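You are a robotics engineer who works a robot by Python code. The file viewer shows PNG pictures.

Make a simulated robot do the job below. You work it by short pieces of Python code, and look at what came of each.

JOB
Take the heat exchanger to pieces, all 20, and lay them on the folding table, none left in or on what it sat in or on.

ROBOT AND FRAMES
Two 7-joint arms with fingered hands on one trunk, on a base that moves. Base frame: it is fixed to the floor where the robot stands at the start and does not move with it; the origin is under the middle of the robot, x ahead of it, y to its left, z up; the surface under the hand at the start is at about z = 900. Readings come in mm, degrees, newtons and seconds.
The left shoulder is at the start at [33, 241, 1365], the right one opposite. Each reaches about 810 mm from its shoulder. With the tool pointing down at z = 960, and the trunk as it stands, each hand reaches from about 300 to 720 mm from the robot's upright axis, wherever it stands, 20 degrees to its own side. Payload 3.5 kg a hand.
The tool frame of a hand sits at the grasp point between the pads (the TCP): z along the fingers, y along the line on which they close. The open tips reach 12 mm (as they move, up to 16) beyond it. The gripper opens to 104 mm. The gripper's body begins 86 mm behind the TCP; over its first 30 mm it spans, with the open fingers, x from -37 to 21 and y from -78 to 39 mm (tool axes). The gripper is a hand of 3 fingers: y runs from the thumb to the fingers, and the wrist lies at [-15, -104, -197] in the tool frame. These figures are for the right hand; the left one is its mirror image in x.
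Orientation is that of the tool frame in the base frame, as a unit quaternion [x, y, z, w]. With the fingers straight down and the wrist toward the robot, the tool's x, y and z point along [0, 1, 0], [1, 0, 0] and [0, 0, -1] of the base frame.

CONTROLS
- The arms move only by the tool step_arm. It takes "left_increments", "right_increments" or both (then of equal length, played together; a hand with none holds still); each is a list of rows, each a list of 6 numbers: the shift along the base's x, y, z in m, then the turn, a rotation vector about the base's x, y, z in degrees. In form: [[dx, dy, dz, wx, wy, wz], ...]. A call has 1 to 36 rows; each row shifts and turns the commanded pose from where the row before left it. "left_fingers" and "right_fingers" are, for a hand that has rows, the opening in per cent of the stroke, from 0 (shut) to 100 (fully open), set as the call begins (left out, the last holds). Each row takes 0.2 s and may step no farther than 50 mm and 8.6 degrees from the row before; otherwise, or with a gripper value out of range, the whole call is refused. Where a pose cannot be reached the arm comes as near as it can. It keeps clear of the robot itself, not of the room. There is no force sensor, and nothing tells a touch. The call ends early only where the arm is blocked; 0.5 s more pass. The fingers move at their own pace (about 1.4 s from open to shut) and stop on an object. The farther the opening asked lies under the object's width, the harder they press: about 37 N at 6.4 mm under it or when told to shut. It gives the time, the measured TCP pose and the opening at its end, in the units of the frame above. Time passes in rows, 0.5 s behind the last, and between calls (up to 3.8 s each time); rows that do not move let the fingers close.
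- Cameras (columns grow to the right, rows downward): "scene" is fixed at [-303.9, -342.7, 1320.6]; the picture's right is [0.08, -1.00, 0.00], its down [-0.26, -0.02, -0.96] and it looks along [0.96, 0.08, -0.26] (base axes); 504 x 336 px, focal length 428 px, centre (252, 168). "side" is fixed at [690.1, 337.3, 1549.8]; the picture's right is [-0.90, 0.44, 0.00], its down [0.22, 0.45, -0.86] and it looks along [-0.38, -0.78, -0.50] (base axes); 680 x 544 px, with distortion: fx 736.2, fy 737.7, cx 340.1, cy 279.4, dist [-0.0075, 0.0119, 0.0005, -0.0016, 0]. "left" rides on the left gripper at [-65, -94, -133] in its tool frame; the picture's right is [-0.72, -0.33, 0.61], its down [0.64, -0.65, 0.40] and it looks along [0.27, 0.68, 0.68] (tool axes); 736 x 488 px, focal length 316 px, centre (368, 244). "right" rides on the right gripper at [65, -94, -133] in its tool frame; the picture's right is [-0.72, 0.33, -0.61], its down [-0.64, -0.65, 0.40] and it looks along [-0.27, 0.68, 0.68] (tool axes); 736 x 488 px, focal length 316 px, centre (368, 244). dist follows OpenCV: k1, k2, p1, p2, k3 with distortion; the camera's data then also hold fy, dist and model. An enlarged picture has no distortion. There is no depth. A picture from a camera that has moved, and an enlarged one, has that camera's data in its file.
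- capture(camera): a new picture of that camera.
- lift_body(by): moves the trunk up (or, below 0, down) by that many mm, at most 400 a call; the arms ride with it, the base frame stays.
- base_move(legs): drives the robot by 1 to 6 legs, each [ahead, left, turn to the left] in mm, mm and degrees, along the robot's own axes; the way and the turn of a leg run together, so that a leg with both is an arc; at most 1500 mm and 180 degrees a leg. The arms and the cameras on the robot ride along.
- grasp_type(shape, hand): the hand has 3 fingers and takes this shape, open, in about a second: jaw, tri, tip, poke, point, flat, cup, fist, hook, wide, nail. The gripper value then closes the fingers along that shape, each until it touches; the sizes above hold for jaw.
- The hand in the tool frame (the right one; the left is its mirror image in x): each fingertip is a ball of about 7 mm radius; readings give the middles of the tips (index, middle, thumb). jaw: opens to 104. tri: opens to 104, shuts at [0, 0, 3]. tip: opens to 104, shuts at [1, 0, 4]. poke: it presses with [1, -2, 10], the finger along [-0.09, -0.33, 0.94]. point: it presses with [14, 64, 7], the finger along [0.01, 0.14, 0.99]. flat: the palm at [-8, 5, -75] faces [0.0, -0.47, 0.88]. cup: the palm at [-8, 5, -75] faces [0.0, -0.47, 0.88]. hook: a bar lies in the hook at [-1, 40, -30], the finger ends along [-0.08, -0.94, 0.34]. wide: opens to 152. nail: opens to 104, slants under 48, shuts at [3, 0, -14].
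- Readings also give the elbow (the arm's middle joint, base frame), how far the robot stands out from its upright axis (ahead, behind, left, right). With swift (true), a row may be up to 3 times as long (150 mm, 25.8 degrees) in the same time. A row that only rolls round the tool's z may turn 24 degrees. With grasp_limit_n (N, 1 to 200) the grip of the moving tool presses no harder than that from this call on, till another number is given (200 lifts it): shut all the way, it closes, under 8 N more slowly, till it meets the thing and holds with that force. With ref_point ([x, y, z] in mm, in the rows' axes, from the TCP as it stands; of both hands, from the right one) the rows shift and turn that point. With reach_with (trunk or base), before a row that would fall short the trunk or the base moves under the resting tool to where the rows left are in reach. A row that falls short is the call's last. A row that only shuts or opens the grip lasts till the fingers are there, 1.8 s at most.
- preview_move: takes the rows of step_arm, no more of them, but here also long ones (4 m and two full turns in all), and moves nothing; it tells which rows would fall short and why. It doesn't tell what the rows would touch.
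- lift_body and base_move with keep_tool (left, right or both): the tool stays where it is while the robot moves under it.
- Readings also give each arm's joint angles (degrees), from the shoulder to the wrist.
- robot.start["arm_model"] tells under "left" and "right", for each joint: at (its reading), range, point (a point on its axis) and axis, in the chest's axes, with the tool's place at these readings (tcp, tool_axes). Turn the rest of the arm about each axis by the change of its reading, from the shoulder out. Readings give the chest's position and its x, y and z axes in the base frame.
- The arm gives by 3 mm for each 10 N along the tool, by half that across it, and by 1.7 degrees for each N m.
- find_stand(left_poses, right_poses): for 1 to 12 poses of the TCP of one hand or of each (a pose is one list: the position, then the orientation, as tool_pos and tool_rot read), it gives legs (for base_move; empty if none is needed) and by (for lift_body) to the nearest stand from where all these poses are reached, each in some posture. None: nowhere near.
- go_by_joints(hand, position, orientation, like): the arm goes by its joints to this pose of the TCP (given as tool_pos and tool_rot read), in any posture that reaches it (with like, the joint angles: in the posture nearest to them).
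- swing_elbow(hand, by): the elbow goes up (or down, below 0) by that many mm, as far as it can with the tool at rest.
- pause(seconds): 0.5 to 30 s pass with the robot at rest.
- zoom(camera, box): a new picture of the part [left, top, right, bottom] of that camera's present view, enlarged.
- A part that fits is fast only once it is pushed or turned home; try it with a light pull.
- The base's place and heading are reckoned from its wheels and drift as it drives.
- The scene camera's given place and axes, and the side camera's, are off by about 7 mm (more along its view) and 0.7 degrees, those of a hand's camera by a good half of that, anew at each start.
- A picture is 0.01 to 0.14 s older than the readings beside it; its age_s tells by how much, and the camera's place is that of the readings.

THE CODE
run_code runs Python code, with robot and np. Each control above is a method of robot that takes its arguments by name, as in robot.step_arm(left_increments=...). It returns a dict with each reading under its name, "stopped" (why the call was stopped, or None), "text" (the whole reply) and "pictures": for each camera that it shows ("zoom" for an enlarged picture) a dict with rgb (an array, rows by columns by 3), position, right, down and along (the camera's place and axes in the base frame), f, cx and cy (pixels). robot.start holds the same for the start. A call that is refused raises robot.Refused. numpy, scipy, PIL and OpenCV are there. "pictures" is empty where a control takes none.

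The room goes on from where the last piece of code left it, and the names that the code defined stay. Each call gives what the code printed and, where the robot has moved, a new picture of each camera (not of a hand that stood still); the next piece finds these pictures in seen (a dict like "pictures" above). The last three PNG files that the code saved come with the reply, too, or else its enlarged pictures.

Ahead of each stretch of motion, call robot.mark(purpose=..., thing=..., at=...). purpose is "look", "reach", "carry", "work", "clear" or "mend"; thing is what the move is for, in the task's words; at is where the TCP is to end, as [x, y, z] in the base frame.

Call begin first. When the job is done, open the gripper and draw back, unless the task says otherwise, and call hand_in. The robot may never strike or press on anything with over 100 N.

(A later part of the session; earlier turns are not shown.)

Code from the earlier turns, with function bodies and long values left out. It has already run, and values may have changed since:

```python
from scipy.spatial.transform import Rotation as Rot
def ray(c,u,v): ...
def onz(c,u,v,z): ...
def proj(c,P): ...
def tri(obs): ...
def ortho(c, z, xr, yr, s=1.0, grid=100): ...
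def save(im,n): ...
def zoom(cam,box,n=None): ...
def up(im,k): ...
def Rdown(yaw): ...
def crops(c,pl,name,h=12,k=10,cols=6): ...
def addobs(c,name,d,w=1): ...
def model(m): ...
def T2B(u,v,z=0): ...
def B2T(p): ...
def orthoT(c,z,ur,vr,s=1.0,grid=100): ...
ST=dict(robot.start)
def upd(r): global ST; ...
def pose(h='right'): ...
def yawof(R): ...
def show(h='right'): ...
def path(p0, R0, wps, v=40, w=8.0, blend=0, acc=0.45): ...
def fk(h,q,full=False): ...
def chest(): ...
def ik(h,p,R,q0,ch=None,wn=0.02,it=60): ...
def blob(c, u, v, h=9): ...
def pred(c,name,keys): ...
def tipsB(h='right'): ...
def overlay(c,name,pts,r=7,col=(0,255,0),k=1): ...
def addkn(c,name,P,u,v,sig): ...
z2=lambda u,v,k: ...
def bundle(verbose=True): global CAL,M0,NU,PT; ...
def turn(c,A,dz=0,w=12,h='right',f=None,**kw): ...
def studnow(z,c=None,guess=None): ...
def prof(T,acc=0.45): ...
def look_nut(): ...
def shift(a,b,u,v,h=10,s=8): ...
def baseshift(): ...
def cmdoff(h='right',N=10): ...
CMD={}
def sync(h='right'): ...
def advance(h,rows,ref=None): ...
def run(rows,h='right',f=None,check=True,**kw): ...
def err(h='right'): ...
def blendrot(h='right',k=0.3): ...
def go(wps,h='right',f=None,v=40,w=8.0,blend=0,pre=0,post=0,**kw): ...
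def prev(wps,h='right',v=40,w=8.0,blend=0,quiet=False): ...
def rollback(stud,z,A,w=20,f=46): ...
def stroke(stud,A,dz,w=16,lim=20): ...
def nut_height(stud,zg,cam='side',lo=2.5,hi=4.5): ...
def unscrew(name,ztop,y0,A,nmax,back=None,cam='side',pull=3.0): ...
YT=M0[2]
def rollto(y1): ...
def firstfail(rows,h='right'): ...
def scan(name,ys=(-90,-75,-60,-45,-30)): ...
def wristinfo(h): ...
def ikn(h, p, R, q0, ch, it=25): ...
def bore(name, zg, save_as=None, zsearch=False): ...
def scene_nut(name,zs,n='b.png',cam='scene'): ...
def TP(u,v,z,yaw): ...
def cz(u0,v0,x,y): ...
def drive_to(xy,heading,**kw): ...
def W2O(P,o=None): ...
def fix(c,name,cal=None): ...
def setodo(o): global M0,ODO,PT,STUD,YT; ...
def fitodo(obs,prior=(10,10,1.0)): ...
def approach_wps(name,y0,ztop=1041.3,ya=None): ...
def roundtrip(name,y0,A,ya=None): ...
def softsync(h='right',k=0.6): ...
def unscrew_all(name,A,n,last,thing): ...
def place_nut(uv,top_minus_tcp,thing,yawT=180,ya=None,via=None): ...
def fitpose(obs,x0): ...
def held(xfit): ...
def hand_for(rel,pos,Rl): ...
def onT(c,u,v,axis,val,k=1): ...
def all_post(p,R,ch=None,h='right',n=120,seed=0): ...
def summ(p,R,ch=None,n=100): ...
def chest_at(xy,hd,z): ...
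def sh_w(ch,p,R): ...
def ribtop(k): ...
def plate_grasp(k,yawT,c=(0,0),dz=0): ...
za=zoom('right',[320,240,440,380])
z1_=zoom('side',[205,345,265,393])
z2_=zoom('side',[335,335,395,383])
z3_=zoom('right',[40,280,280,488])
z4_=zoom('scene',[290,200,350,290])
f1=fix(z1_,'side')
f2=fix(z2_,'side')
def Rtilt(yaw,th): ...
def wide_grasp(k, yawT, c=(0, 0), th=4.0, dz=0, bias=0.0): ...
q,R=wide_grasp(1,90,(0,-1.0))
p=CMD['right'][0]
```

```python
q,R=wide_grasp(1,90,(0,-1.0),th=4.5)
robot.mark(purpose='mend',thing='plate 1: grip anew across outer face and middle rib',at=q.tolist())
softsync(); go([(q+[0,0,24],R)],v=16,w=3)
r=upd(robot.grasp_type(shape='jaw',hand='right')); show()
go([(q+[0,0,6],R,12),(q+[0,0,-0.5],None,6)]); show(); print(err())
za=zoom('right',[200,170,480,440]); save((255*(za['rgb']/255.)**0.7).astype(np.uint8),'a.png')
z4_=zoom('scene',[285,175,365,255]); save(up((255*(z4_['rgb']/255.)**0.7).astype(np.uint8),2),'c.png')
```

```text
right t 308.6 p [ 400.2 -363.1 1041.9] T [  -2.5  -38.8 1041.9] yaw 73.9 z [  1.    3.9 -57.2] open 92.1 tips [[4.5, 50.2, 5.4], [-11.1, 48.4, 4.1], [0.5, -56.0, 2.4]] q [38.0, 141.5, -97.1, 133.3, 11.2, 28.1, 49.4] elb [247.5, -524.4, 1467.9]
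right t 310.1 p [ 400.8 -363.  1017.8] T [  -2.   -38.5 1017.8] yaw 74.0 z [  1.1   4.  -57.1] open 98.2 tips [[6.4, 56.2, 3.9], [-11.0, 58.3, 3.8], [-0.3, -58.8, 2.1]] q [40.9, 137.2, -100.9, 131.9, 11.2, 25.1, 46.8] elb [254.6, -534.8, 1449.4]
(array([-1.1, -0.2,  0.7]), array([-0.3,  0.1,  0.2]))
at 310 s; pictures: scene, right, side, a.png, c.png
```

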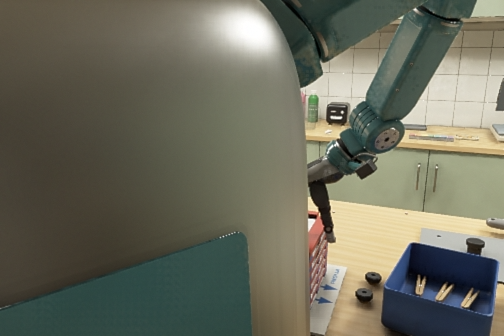

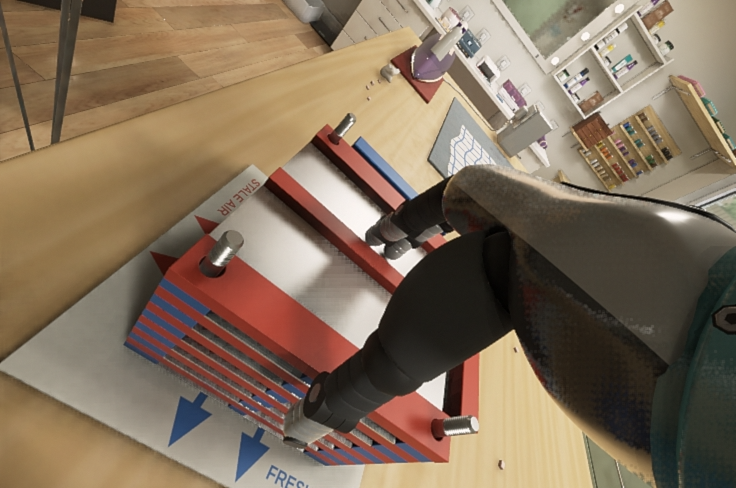

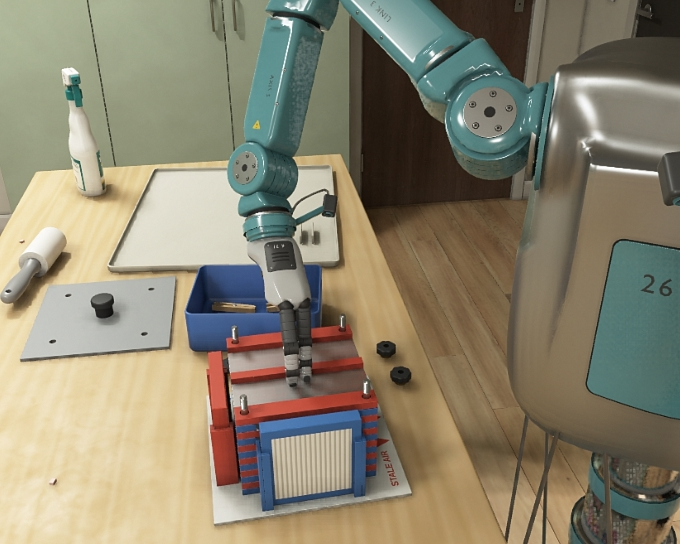

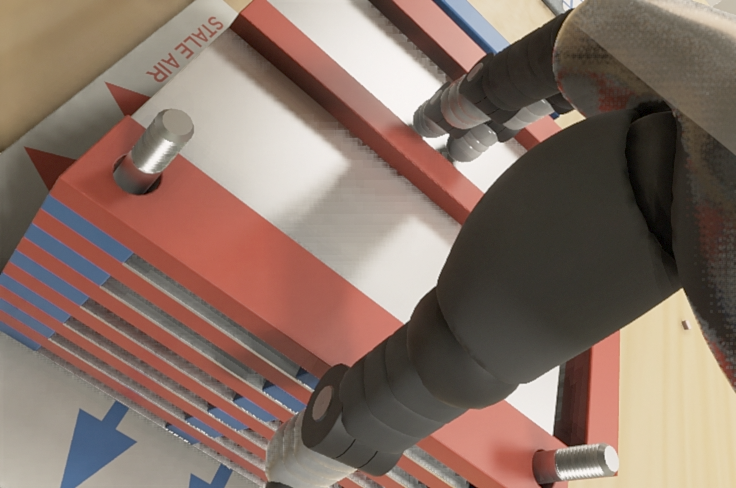

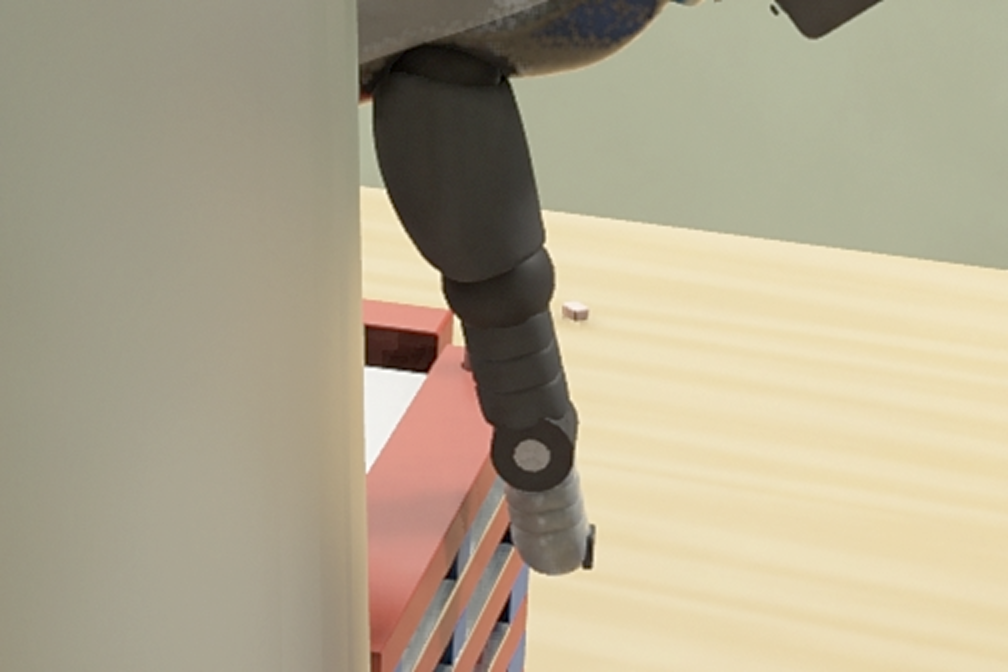

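```python
run([[0]*6]*4,f=0,grasp_limit_n=32); show(); print(err()); print([B2T(t).round(1).tolist() for t in tipsB()])
z4_=zoom('scene',[295,200,355,260]); a=up((255*(z4_['rgb']/255.)**0.7).astype(np.uint8),1.5)
robot.mark(purpose='carry',thing='plate 1 of the heat exchanger',at=T2B(365,-150,912).tolist())
p=CMD['right'][0]; go([(p+[0,0,12],None)],v=7); show(); print(err()); print([B2T(t).round(1).tolist() for t in tipsB()])
z4_=zoom('scene',[295,200,355,260]); b=up((255*(z4_['rgb']/255.)**0.7).astype(np.uint8),1.5); save(np.hstack([a,b]),'a.png')
zb=zoom('side',[200,300,400,460],'c.png')
```

```text
right t 311.9 p [ 401.3 -362.2 1018.2] T [  -1.7  -37.6 1018.2] yaw 73.9 z [  1.2   4.2 -57.1] open 84.8 tips [[4.1, 48.6, 5.5], [-10.6, 48.4, 4.2], [0.4, -47.1, 3.0]] q [40.9, 137.4, -100.9, 131.9, 11.2, 25.4, 46.9] elb [254.6, -534.8, 1449.4]
(array([-0.6,  0.6,  1.1]), array([-0.1,  0.1,  0.1]))
[[-5.9, 11.2, 1016.4], [8.8, 11.0, 1017.7], [-2.0, -84.4, 1011.6]]
right t 312.8 p [ 400.9 -362.6 1027.5] T [  -2.   -38.1 1027.5] yaw 74.0 z [  1.    4.  -57.1] open 86.1 tips [[5.7, 47.3, 6.0], [-10.6, 48.4, 4.2], [0.4, -47.1, 3.0]] q [39.2, 139.1, -98.9, 132.7, 11.3, 26.2, 47.9] elb [250.1, -527.8, 1460.0]
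(array([-1. ,  0.2, -1.6]), array([-0.3,  0.2,  0.2]))
[[-7.9, 9.5, 1024.9], [8.4, 10.5, 1026.8], [-2.2, -84.9, 1021.1]]
at 313 s; pictures: scene, right, side, a.png, c.png
```

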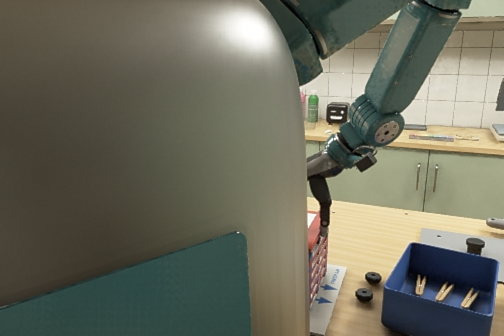

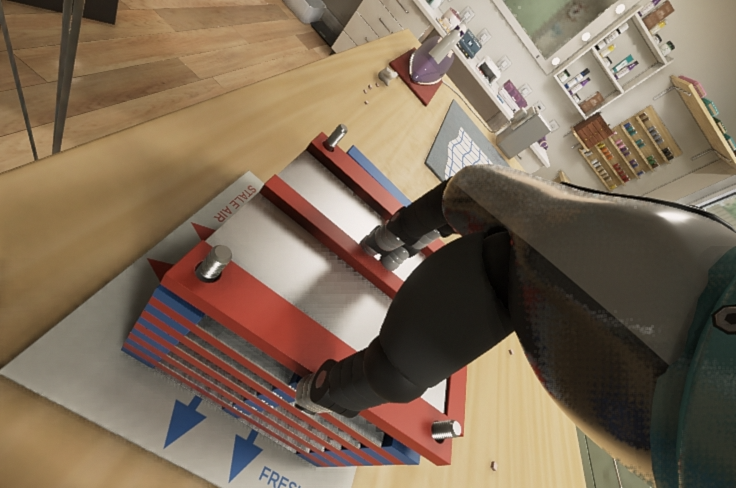

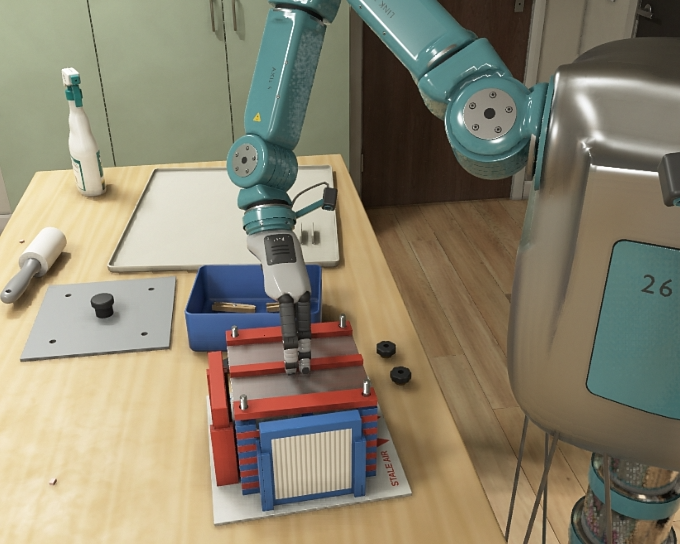

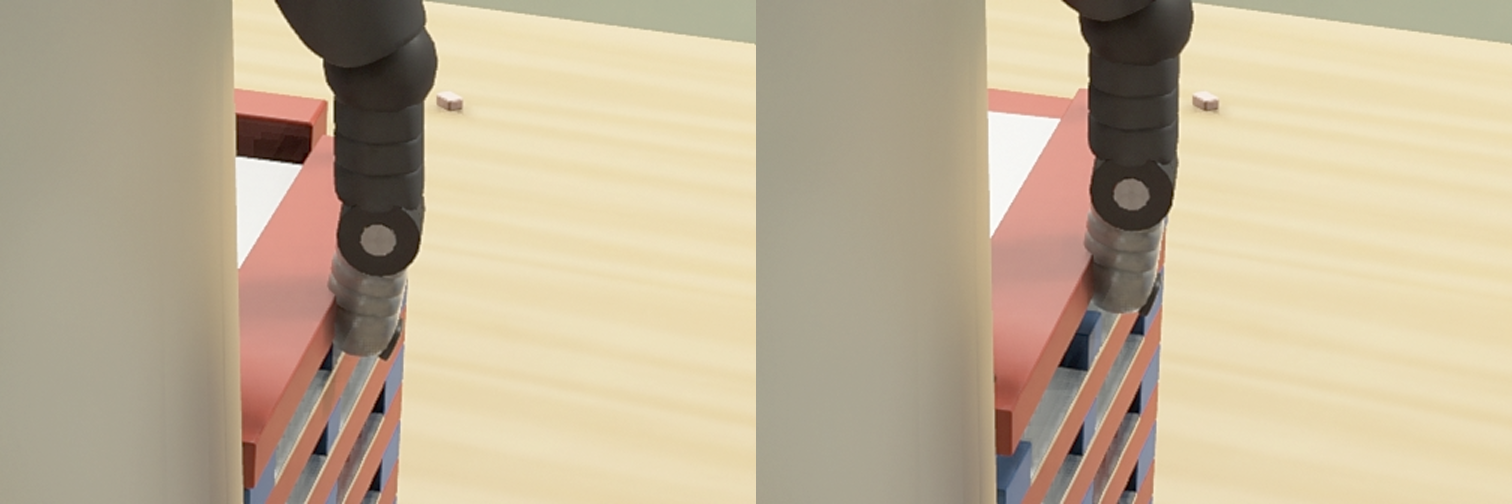

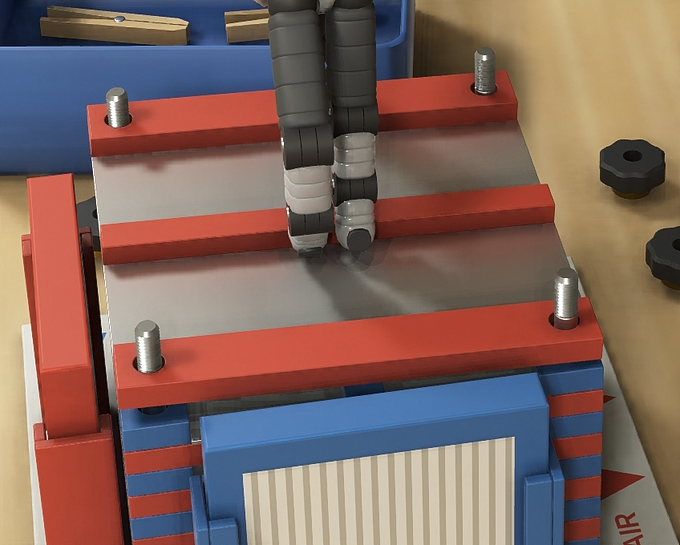

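```python
p=CMD['right'][0]; go([(p+[0,0,38],None)],v=9); show(); print(err()); print([B2T(t).round(1).tolist() for t in tipsB()])
z4_=zoom('scene',[295,170,355,260]); save(up((255*(z4_['rgb']/255.)**0.7).astype(np.uint8),1.5),'a.png')
zb=zoom('side',[200,280,400,440]); save(up(zb['rgb'],1.5),'c.png')
```

```text
right t 314.5 p [ 400.7 -362.8 1067.3] T [  -2.1  -38.4 1067.3] yaw 73.9 z [  1.1   4.  -57.1] open 9.9 tips [[6.5, 16.4, 3.9], [-11.4, 11.4, 4.1], [-0.5, -7.7, 1.5]] q [35.3, 146.2, -93.5, 134.3, 12.2, 31.8, 51.3] elb [231.6, -506.5, 1494.4]
(array([-1.2, -0. ,  0.2]), array([-0.3,  0.1,  0.1]))
[[-8.6, -21.7, 1064.6], [9.3, -26.7, 1064.0], [-1.6, -45.9, 1065.2]]
at 315 s; pictures: scene, right, side, a.png, c.png
```

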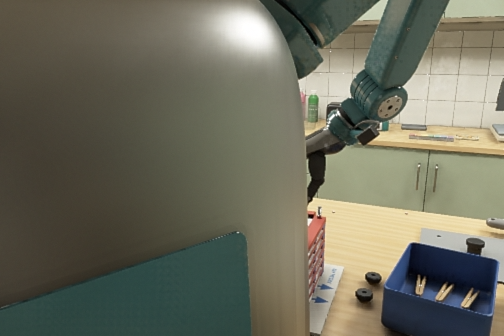

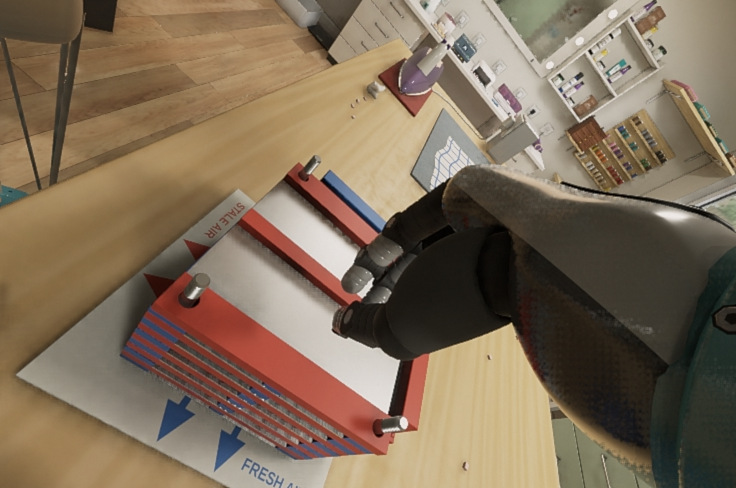

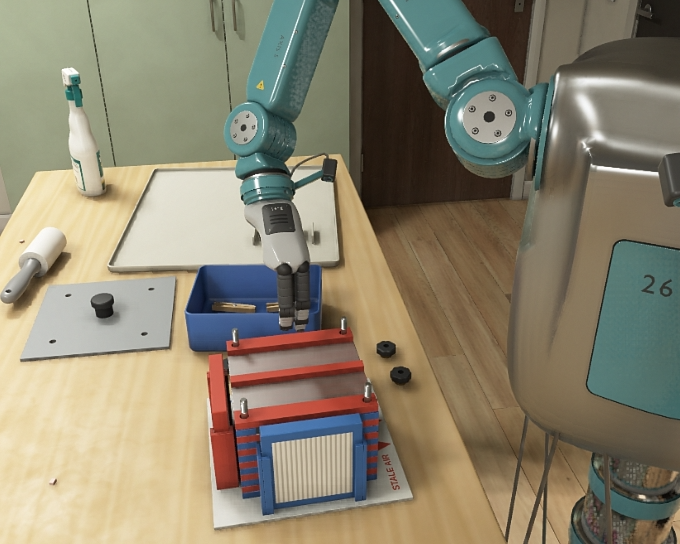

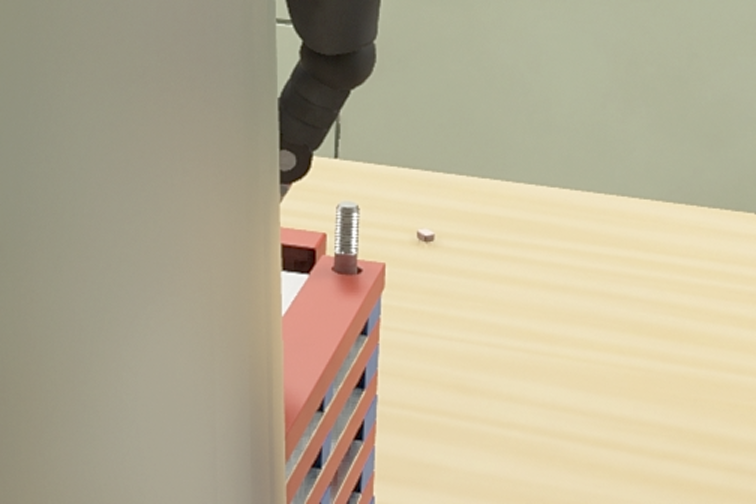

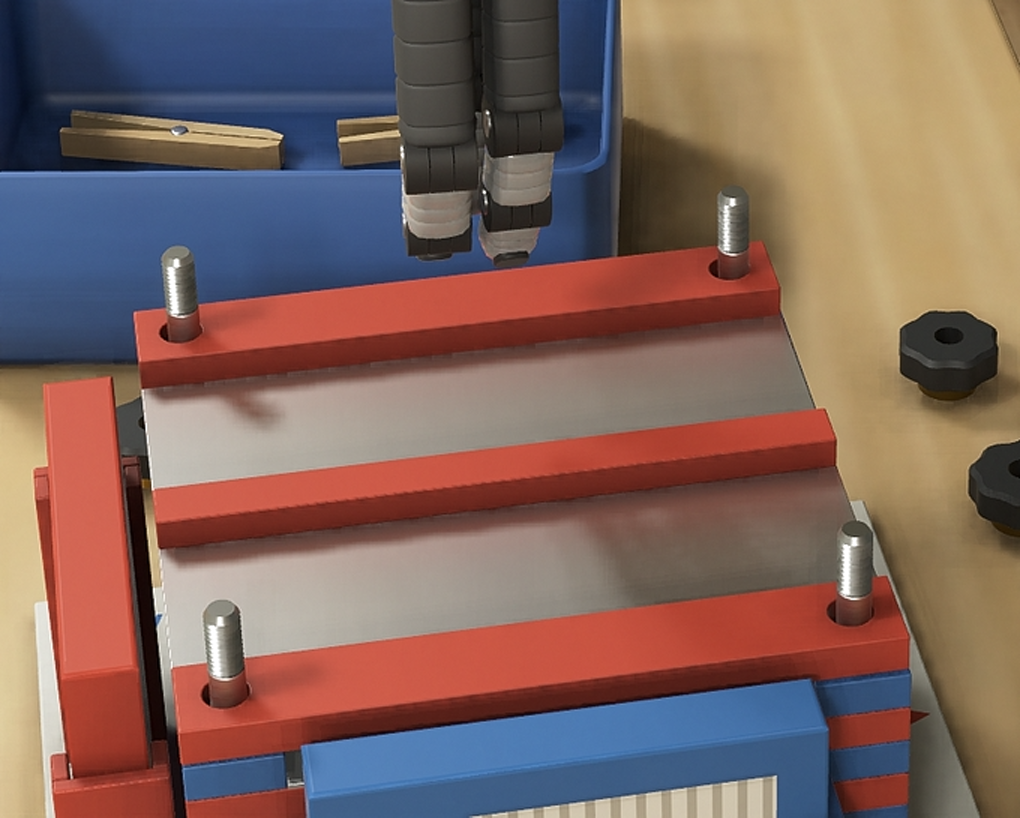

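```python
zb2=zoom('side',[190,310,430,534]); save(up(zb2['rgb'],1.5),'a.png')
fb=fix(zb,'side'); c9=seen['right']; f9=fix(c9,'right')
for uv in [(177,252),(733,192),(221,607),(855,528)]: print(onT(fb,*uv,2,1041.9,1.5))
print(onT(f9,17,375,2,904.5),onT(f9,240,188,2,904.5))
crops(c9,[('NR',202,280),('FR',402,423),('NL',317,159),('bNR',17,375),('bNL',240,188)],'b.png',h=15,k=8,cols=5)
```

```text
[  68.9  -63.8 1041.9]
[ -69.4  -63.3 1041.9]
[  69.4   74.  1041.9]
[ -68.8   74.3 1041.9]
[-113.8 -110.   904.5] [-113.   120.7  904.5]
at 315 s; pictures: a.png, b.png
```

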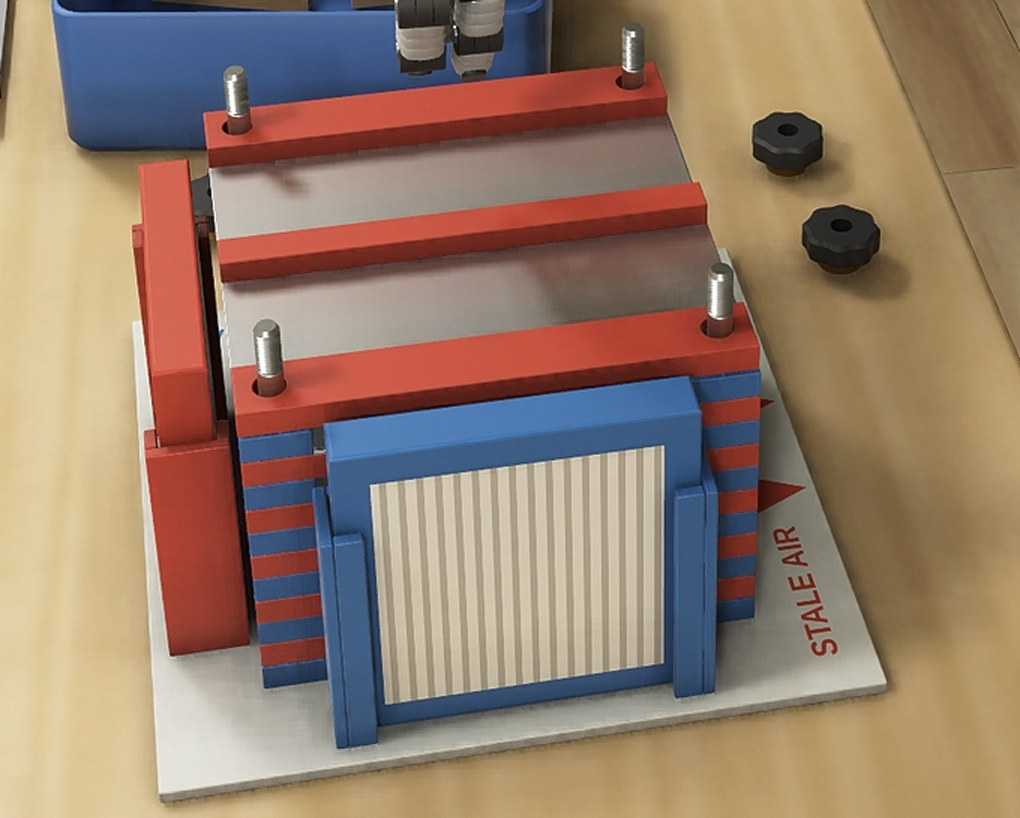

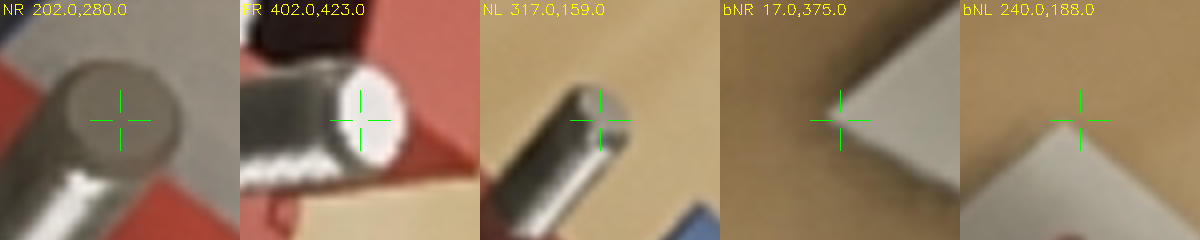

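```python
EX=np.array([0.0,5.2])
def wide_grasp(k,yawT,th=6.5,press=0.9,out=1.0,side=0.0):
    R=Rtilt(YT+yawT,-th); a=np.radians(yawT); e=np.array([np.cos(a),np.sin(a)]); ex=np.array([-np.sin(a),np.cos(a)])
    m=EX+e*(-37.6-out)+ex*(1.0+side)
    zf=ribtop(k)-8.1+7-press
    return T2B(m[0],m[1],zf-R.apply([0,48.5,4.8])[2]),R
softsync(); blendrot()
q,R=wide_grasp(1,90); print(B2T(q))
robot.mark(purpose='mend',thing='plate 1: grip anew with the thumb under its edge',at=q.tolist())
go([(q+[0,0,34],R,12),(q+[0,0,6],R,12),(q,None,6)],f=97,pre=2); show(); print(err())
run([[0]*6]*3,f=75,grasp_limit_n=200); show(); print(err()); print([B2T(t).round(1).tolist() for t in tipsB()])
def sc_thumb(box=[295,200,355,260]):
    z=zoom('scene',box); return (255*(z['rgb']/255.)**0.7).astype(np.uint8)
ims=[sc_thumb()]; ZS=[zoom('side',[200,300,400,460])]
p=CMD['right'][0]; go([(p+[0,0,10],None)],v=7); show(); print(err()); print([B2T(t).round(1).tolist() for t in tipsB()])
ims.append(sc_thumb()); ZS.append(zoom('side',[200,300,400,460]))
upd(robot.pause(seconds=1.5)); show(); ims.append(sc_thumb()); ZS.append(zoom('side',[200,300,400,460]))
save(np.hstack(ims),'a.png'); save(np.hstack([z['rgb'] for z in ZS[1:]]),'b.png')
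```

```text
[  -1.   -33.4 1016.5]
right t 318.0 p [ 403.1 -358.  1017.5] T [  -1.2  -33.1 1017.5] yaw 73.8 z [  1.6   5.8 -57. ] open 97.4 tips [[5.3, 56.8, 3.0], [-10.6, 56.7, 4.0], [1.2, -57.6, 2.2]] q [42.5, 136.6, -102.0, 131.5, 12.3, 25.8, 45.3] elb [253.9, -539.9, 1444.1]
(array([-0.1,  0.3,  1. ]), array([-0.5,  0.2, -0. ]))
right t 319.6 p [ 403.2 -357.8 1017.5] T [  -1.1  -32.9 1017.5] yaw 74.0 z [  1.6   5.9 -57. ] open 85.6 tips [[6.2, 48.1, 3.8], [-11.3, 49.5, 3.6], [-0.1, -46.8, 3.3]] q [42.6, 136.6, -102.1, 131.4, 12.3, 26.0, 45.2] elb [253.9, -539.9, 1444.1]
(array([0. , 0.5, 1. ]), array([-0.3,  0.2,  0.2]))
[[-7.5, 15.3, 1018.9], [10.0, 16.8, 1019.2], [-0.9, -79.1, 1009.2]]
right t 320.5 p [ 402.6 -357.  1026. ] T [  -1.9  -32.3 1026. ] yaw 74.0 z [  1.7   6.  -57. ] open 85.5 tips [[6.2, 48.1, 3.8], [-11.3, 49.5, 3.6], [-0.1, -46.8, 3.3]] q [41.4, 138.1, -100.5, 132.0, 12.5, 27.1, 46.1] elb [253.1, -534.2, 1450.6]
(array([-0.6,  1.3, -0.5]), array([-0.2,  0.1,  0.2]))
[[-8.3, 15.9, 1027.5], [9.2, 17.4, 1027.8], [-1.7, -78.4, 1017.6]]
right t 322.0 p [ 402.5 -356.8 1026. ] T [  -2.1  -32.1 1026. ] yaw 74.0 z [  1.5   6.  -57. ] open 85.1 tips [[6.2, 48.1, 3.8], [-11.3, 49.5, 3.6], [-0.1, -46.8, 3.3]] q [41.5, 138.1, -100.6, 132.0, 12.5, 27.1, 46.1] elb [253.1, -534.2, 1450.6]
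at 322 s; pictures: scene, right, side, a.png, b.png
```

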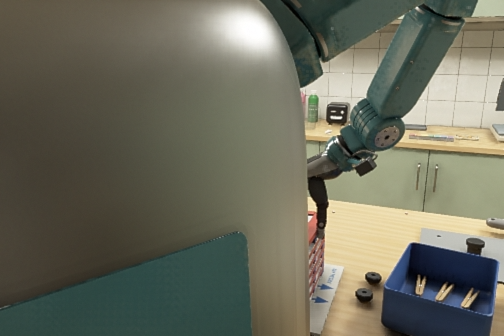

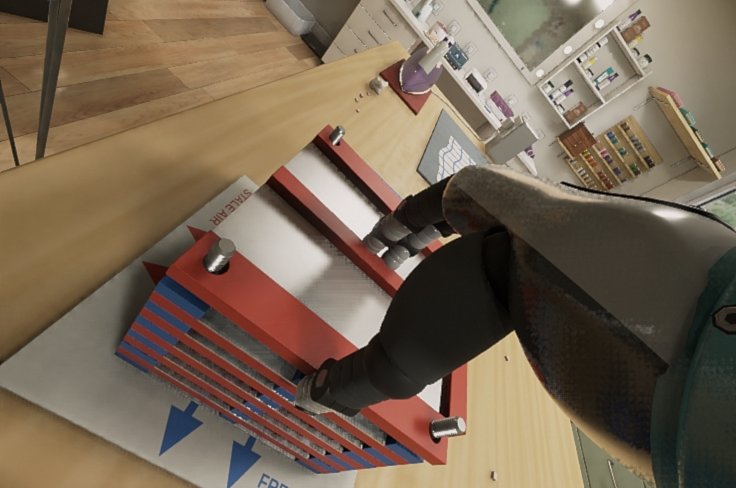

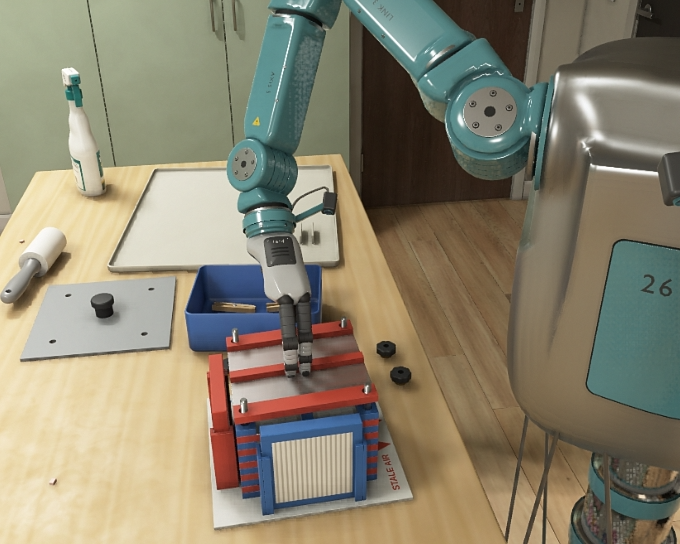

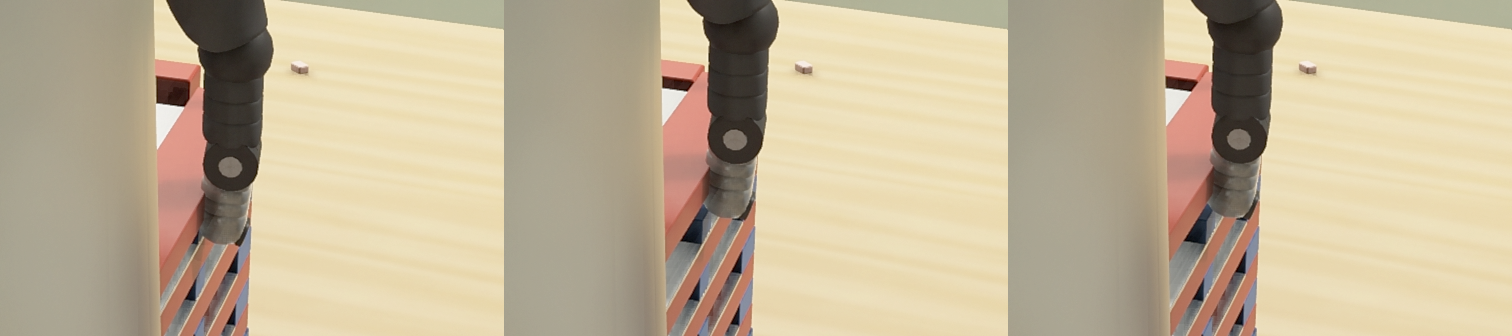

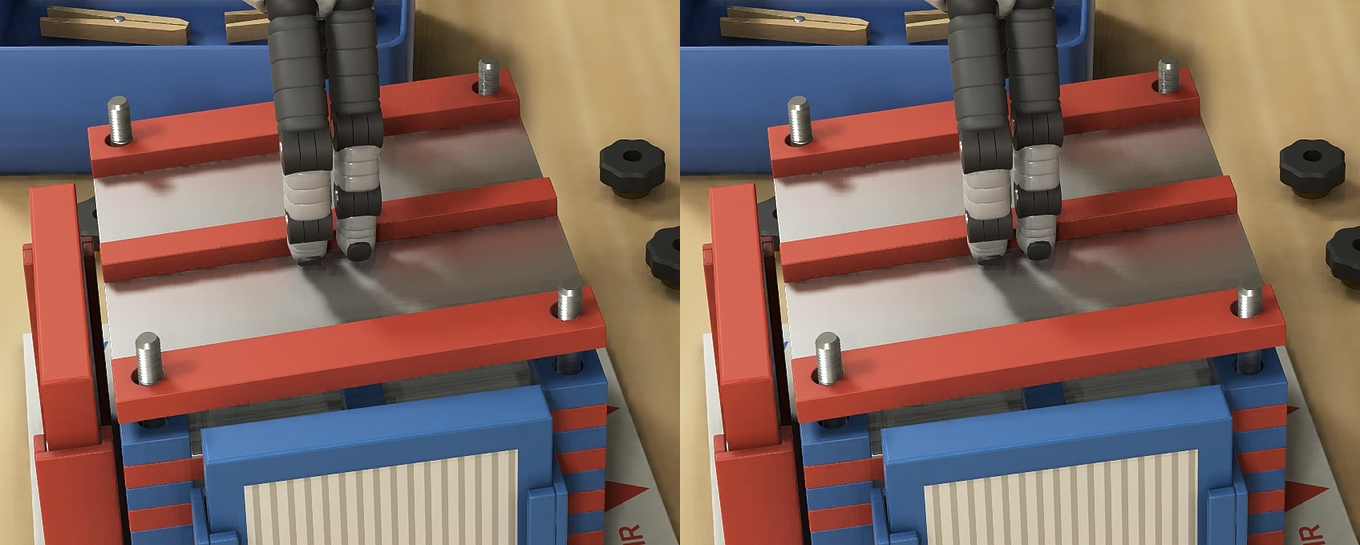

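```python
for nm,(u,v) in dict(FR=(92,140),NR=(514,90),FL=(118,400),NL=(600,325),midF=(104,262),midN=(552,198)).items(): print(nm,shift(ZS[1]['rgb'],ZS[2]['rgb'],u,v,h=14,s=6))
robot.mark(purpose='carry',thing='plate 1 of the heat exchanger',at=T2B(365,-150,915).tolist())
p=CMD['right'][0]; go([(p+[0,0,13],None)],v=7); show(); print(err())
ZS.append(zoom('side',[200,300,400,460])); ims=[sc_thumb([295,185,355,245])]
if ST['right_opening']>83:
    p=CMD['right'][0]; go([(p+[0,0,20],None)],v=8); show(); print(err())
    ZS.append(zoom('side',[200,280,400,440])); ims.append(sc_thumb([295,175,355,235]))
save(np.hstack(ims),'a.png'); save(np.hstack([z['rgb'] for z in ZS[3:]]),'b.png')
```

```text
FR (0.0, 0.0, 1.0)
NR (0.0, -1.75, 1.0)
FL (0.0, -0.25, 1.0)
NL (0.0, -2.25, 0.98)
midF (0.0, 0.0, 1.0)
midN (0.0, -2.0, 1.0)
right t 323.1 p [ 404.3 -357.5 1039.9] T [  -0.1  -32.3 1039.9] yaw 73.8 z [  1.7   6.1 -56.9] open 84.9 tips [[6.2, 48.1, 3.8], [-11.4, 49.3, 3.4], [-0.1, -46.8, 3.3]] q [39.8, 140.6, -98.5, 132.8, 12.7, 28.8, 47.4] elb [244.0, -529.5, 1465.2]
(array([1.1, 0.8, 0.4]), array([-0.1,  0.1, -0. ]))
right t 324.2 p [ 404.4 -357.2 1059.9] T [  -0.1  -32.  1059.9] yaw 73.9 z [  1.7   6.  -57. ] open 84.8 tips [[6.2, 48.1, 3.8], [-10.7, 49.4, 4.1], [-1.4, -47.4, 3.7]] q [37.6, 144.1, -95.4, 133.6, 13.2, 31.6, 49.3] elb [234.9, -516.5, 1479.1]
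(array([1.2, 1.1, 0.4]), array([-0.2,  0.1,  0.1]))
at 324 s; pictures: scene, right, side, a.png, b.png
```

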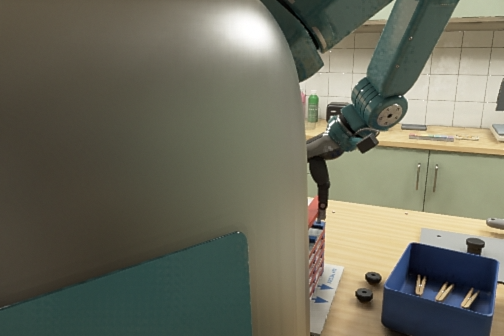

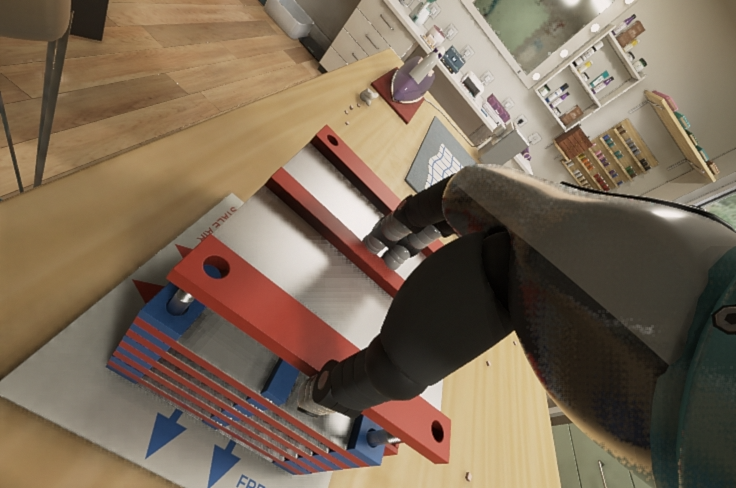

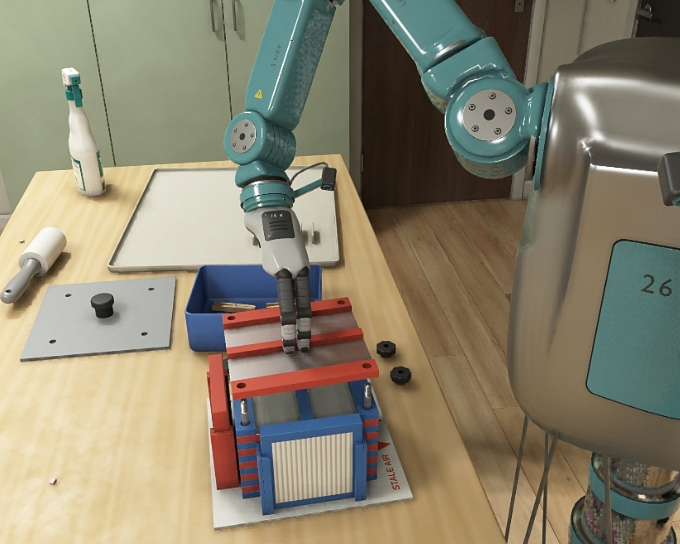

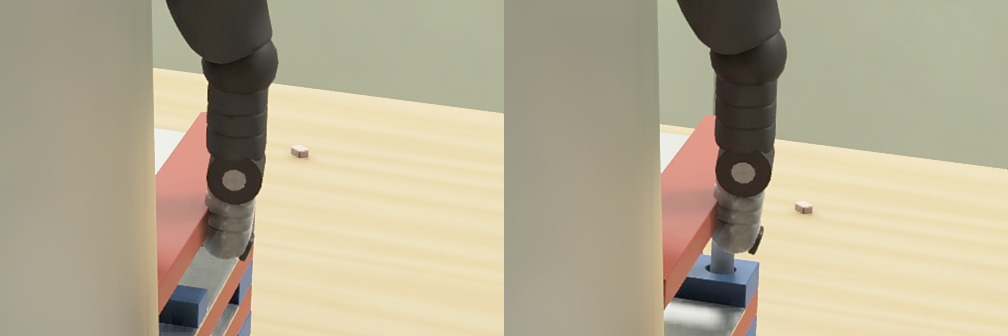

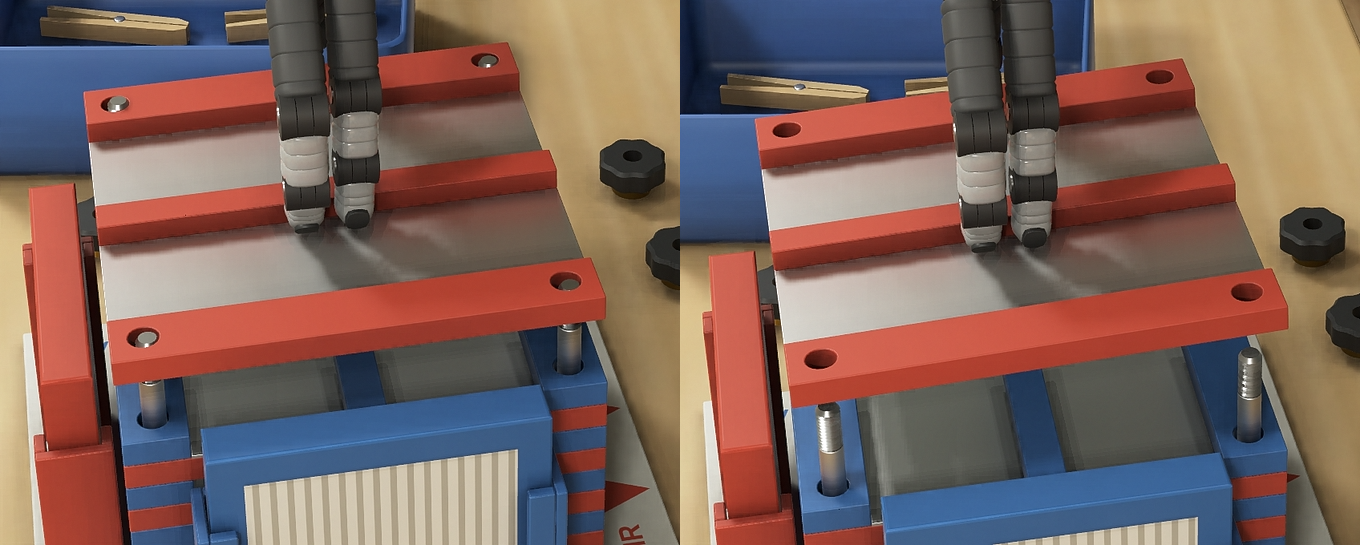

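```python
fz=fix(ZS[-1],'side'); f8=fix(seen['right'],'right'); H=69.1
obs=[(fz,[H,-H,0],106.5,130),(fz,[-H,-H,0],480,76.5),(fz,[H,H,0],140,359),(fz,[-H,H,0],566,291.5),(f8,[-H,-H,0],215,267),(f8,[H,-H,0],437,431),(f8,[-H,H,0],332.5,140)]
x,e=fitpose(obs,np.r_[T2B(0,5,1062),0,0,YT]); print(B2T(x[:3]),x[3:],x[5]-YT,e)
Rl=Rot.from_rotvec(np.radians(x[3:])); print([B2T(x[:3]+Rl.apply([a*80,b*80,-9.5])).round(1).tolist() for a in(1,-1) for b in(1,-1)])
rel=held(x); print(rel[0],np.round(rel[1].as_matrix(),3).tolist())
def plate_at(rel,u,v,zb,yaw,tilt=0):
    # plate's underside centre at zb; tilt>0: the edge at the thumb is higher
    Rl=Rot.from_rotvec([0,0,np.radians(YT+yaw)]); _,Rh=hand_for(rel,[0,0,0],Rl)
    ax=np.cross(Rh.as_matrix()[:,1],[0,0,1.]); ax/=np.linalg.norm(ax)
    Rl=Rot.from_rotvec(-np.radians(tilt)*ax)*Rl
    return hand_for(rel,T2B(u,v,zb+9.5),Rl)
q1,R1=plate_at(rel,402,-152,915,-92,2); print(B2T(q1),sh_w(chest(),q1,R1)[1])
p,R=CMD['right']
for via in ([(T2B(200,-70,1072),[0,0,-45])],[(T2B(170,-33,1070),[0,0,-15])],[(T2B(170,-120,1070),[0,0,-15])],[(T2B(200,0,1070),[0,0,-80])]):
    prev([(p+[0,0,8],None)]+via+[(q1+[0,0,25],R1),(q1,None)],blend=20)
```

```text
[   1.2    4.3 1062. ] [  1.    1.3 -15.5] 0.6702955203335996 0.3259982574174224
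[[80.0, 85.4, 1051.7], [81.9, -74.6, 1049.3], [-79.9, 83.5, 1055.8], [-78.1, -76.5, 1053.4]]
[-1.4 36.3  1.8] [[-1.0, 0.01, -0.025], [0.008, 0.996, 0.094], [0.025, 0.094, -0.995]]
[ 365.7 -149.   924.1] 525.9099649062009
14 every row is in reach
17 every row is in reach
17 every row is in reach
19 every row is in reach
at 324 s; pictures: scene, side
```

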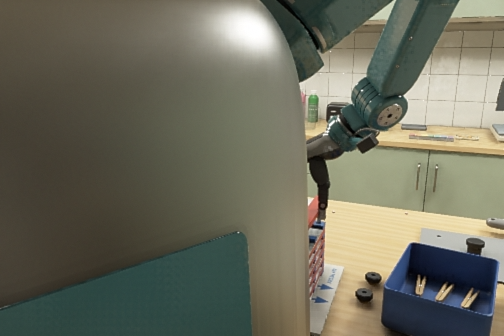

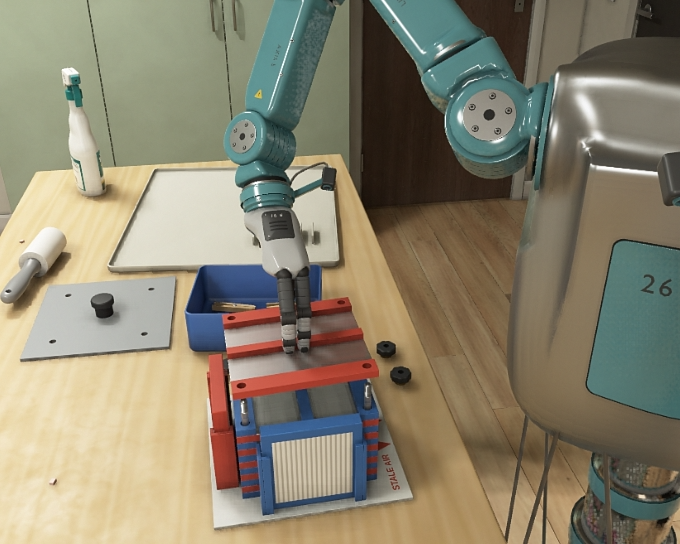

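```python
q1,R1=plate_at(rel,416,-161,905.0,-92.5,3.2); p,R=CMD['right']
th=q1+R1.apply(ST['right_fingertips'][2]); print(B2T(q1),B2T(th))
robot.mark(purpose='carry',thing='plate 1 of the heat exchanger',at=q1.tolist())
go([(p+[0,0,9],None,12),(T2B(215,-80,1068),[0,0,-45]),(q1+[0,0,35],R1),(q1+[0,0,8],None,16)],v=32,w=6.5,blend=22); show(); print(err())
zs=zoom('side',[0,310,180,454],'a.png')
```

```text
[ 379.8 -157.7  914.9] [ 332.5 -156.8  909.4]
right t 328.5 p [ 734.2 -583.1  923.3] T [ 379.6 -156.9  923.3] yaw -18.9 z [  1.5  -1.6 -57.3] open 84.6 tips [[6.2, 48.1, 3.8], [-12.0, 48.0, 3.8], [-1.4, -47.4, 3.7]] q [-56.7, 103.9, -25.4, 53.1, 43.7, 7.9, 122.8] elb [438.1, -451.3, 1297.6]
(array([0.1, 0.8, 0.4]), array([0.5, 0.1, 0.2]))
at 329 s; pictures: scene, right, side, a.png
```

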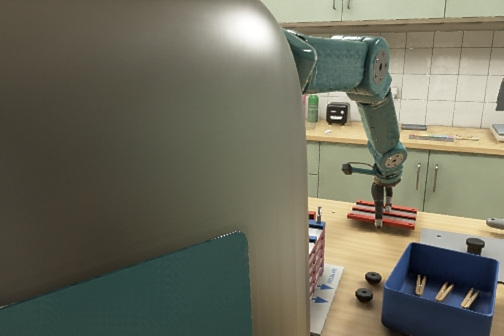

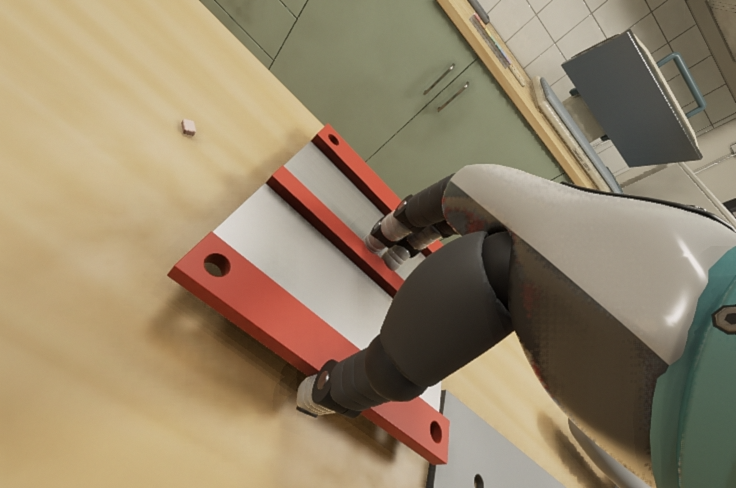

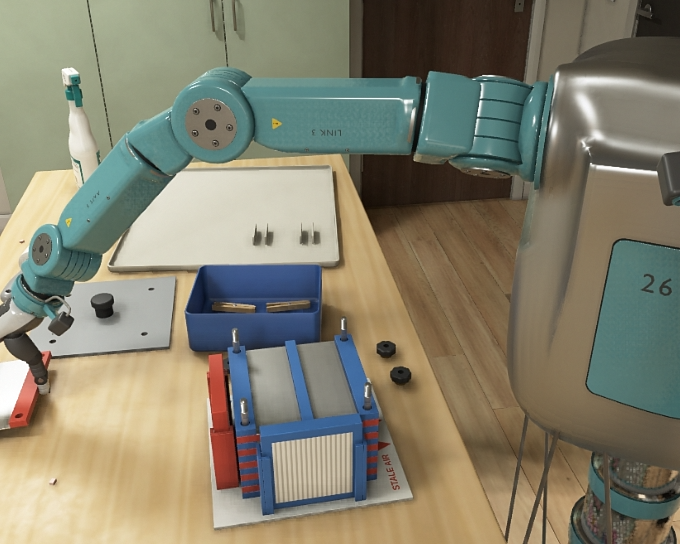

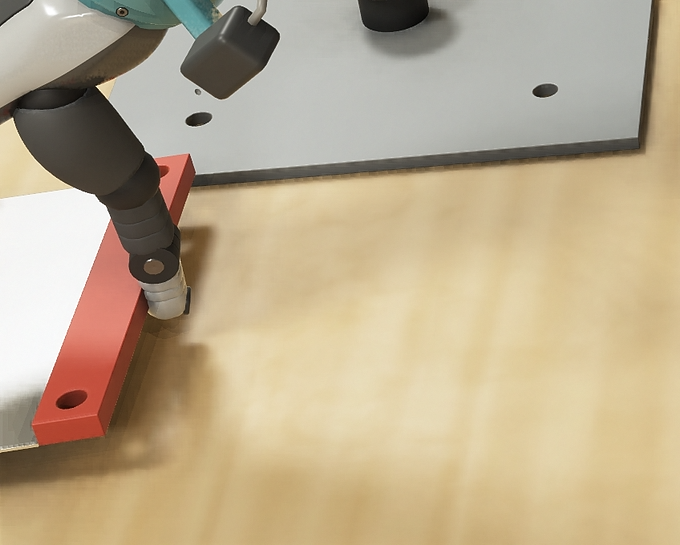

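```python
go([(q1+[0,0,-1.8],None)],v=6); print(err())
robot.mark(purpose='clear',thing='plate 1 of the heat exchanger',at=(q1+[0,0,50]).tolist())
go([(q1+[0,0,50],None)],f=97,pre=2,v=25); show()
zs=zoom('side',[0,310,180,454],'a.png')
save(orthoT(fix(seen['right'],'right'),909.9,(200,560),(-400,100),2.0,grid=50),'b.png')
```

```text
(array([ 1.8, -1.8,  2.4]), array([-0.4, -0.7,  0.3]))
right t 332.4 p [ 733.8 -583.5  964. ] T [ 379.3 -157.4  964. ] yaw -18.8 z [  1.5  -1.7 -57.3] open 98.5 tips [[5.3, 57.5, 2.9], [-10.6, 58.1, 3.8], [0.0, -56.3, 1.1]] q [-38.0, 108.9, -44.9, 59.5, 46.8, 8.7, 121.4] elb [441.4, -446.5, 1334.7]
at 332 s; pictures: scene, right, side, a.png, b.png
```

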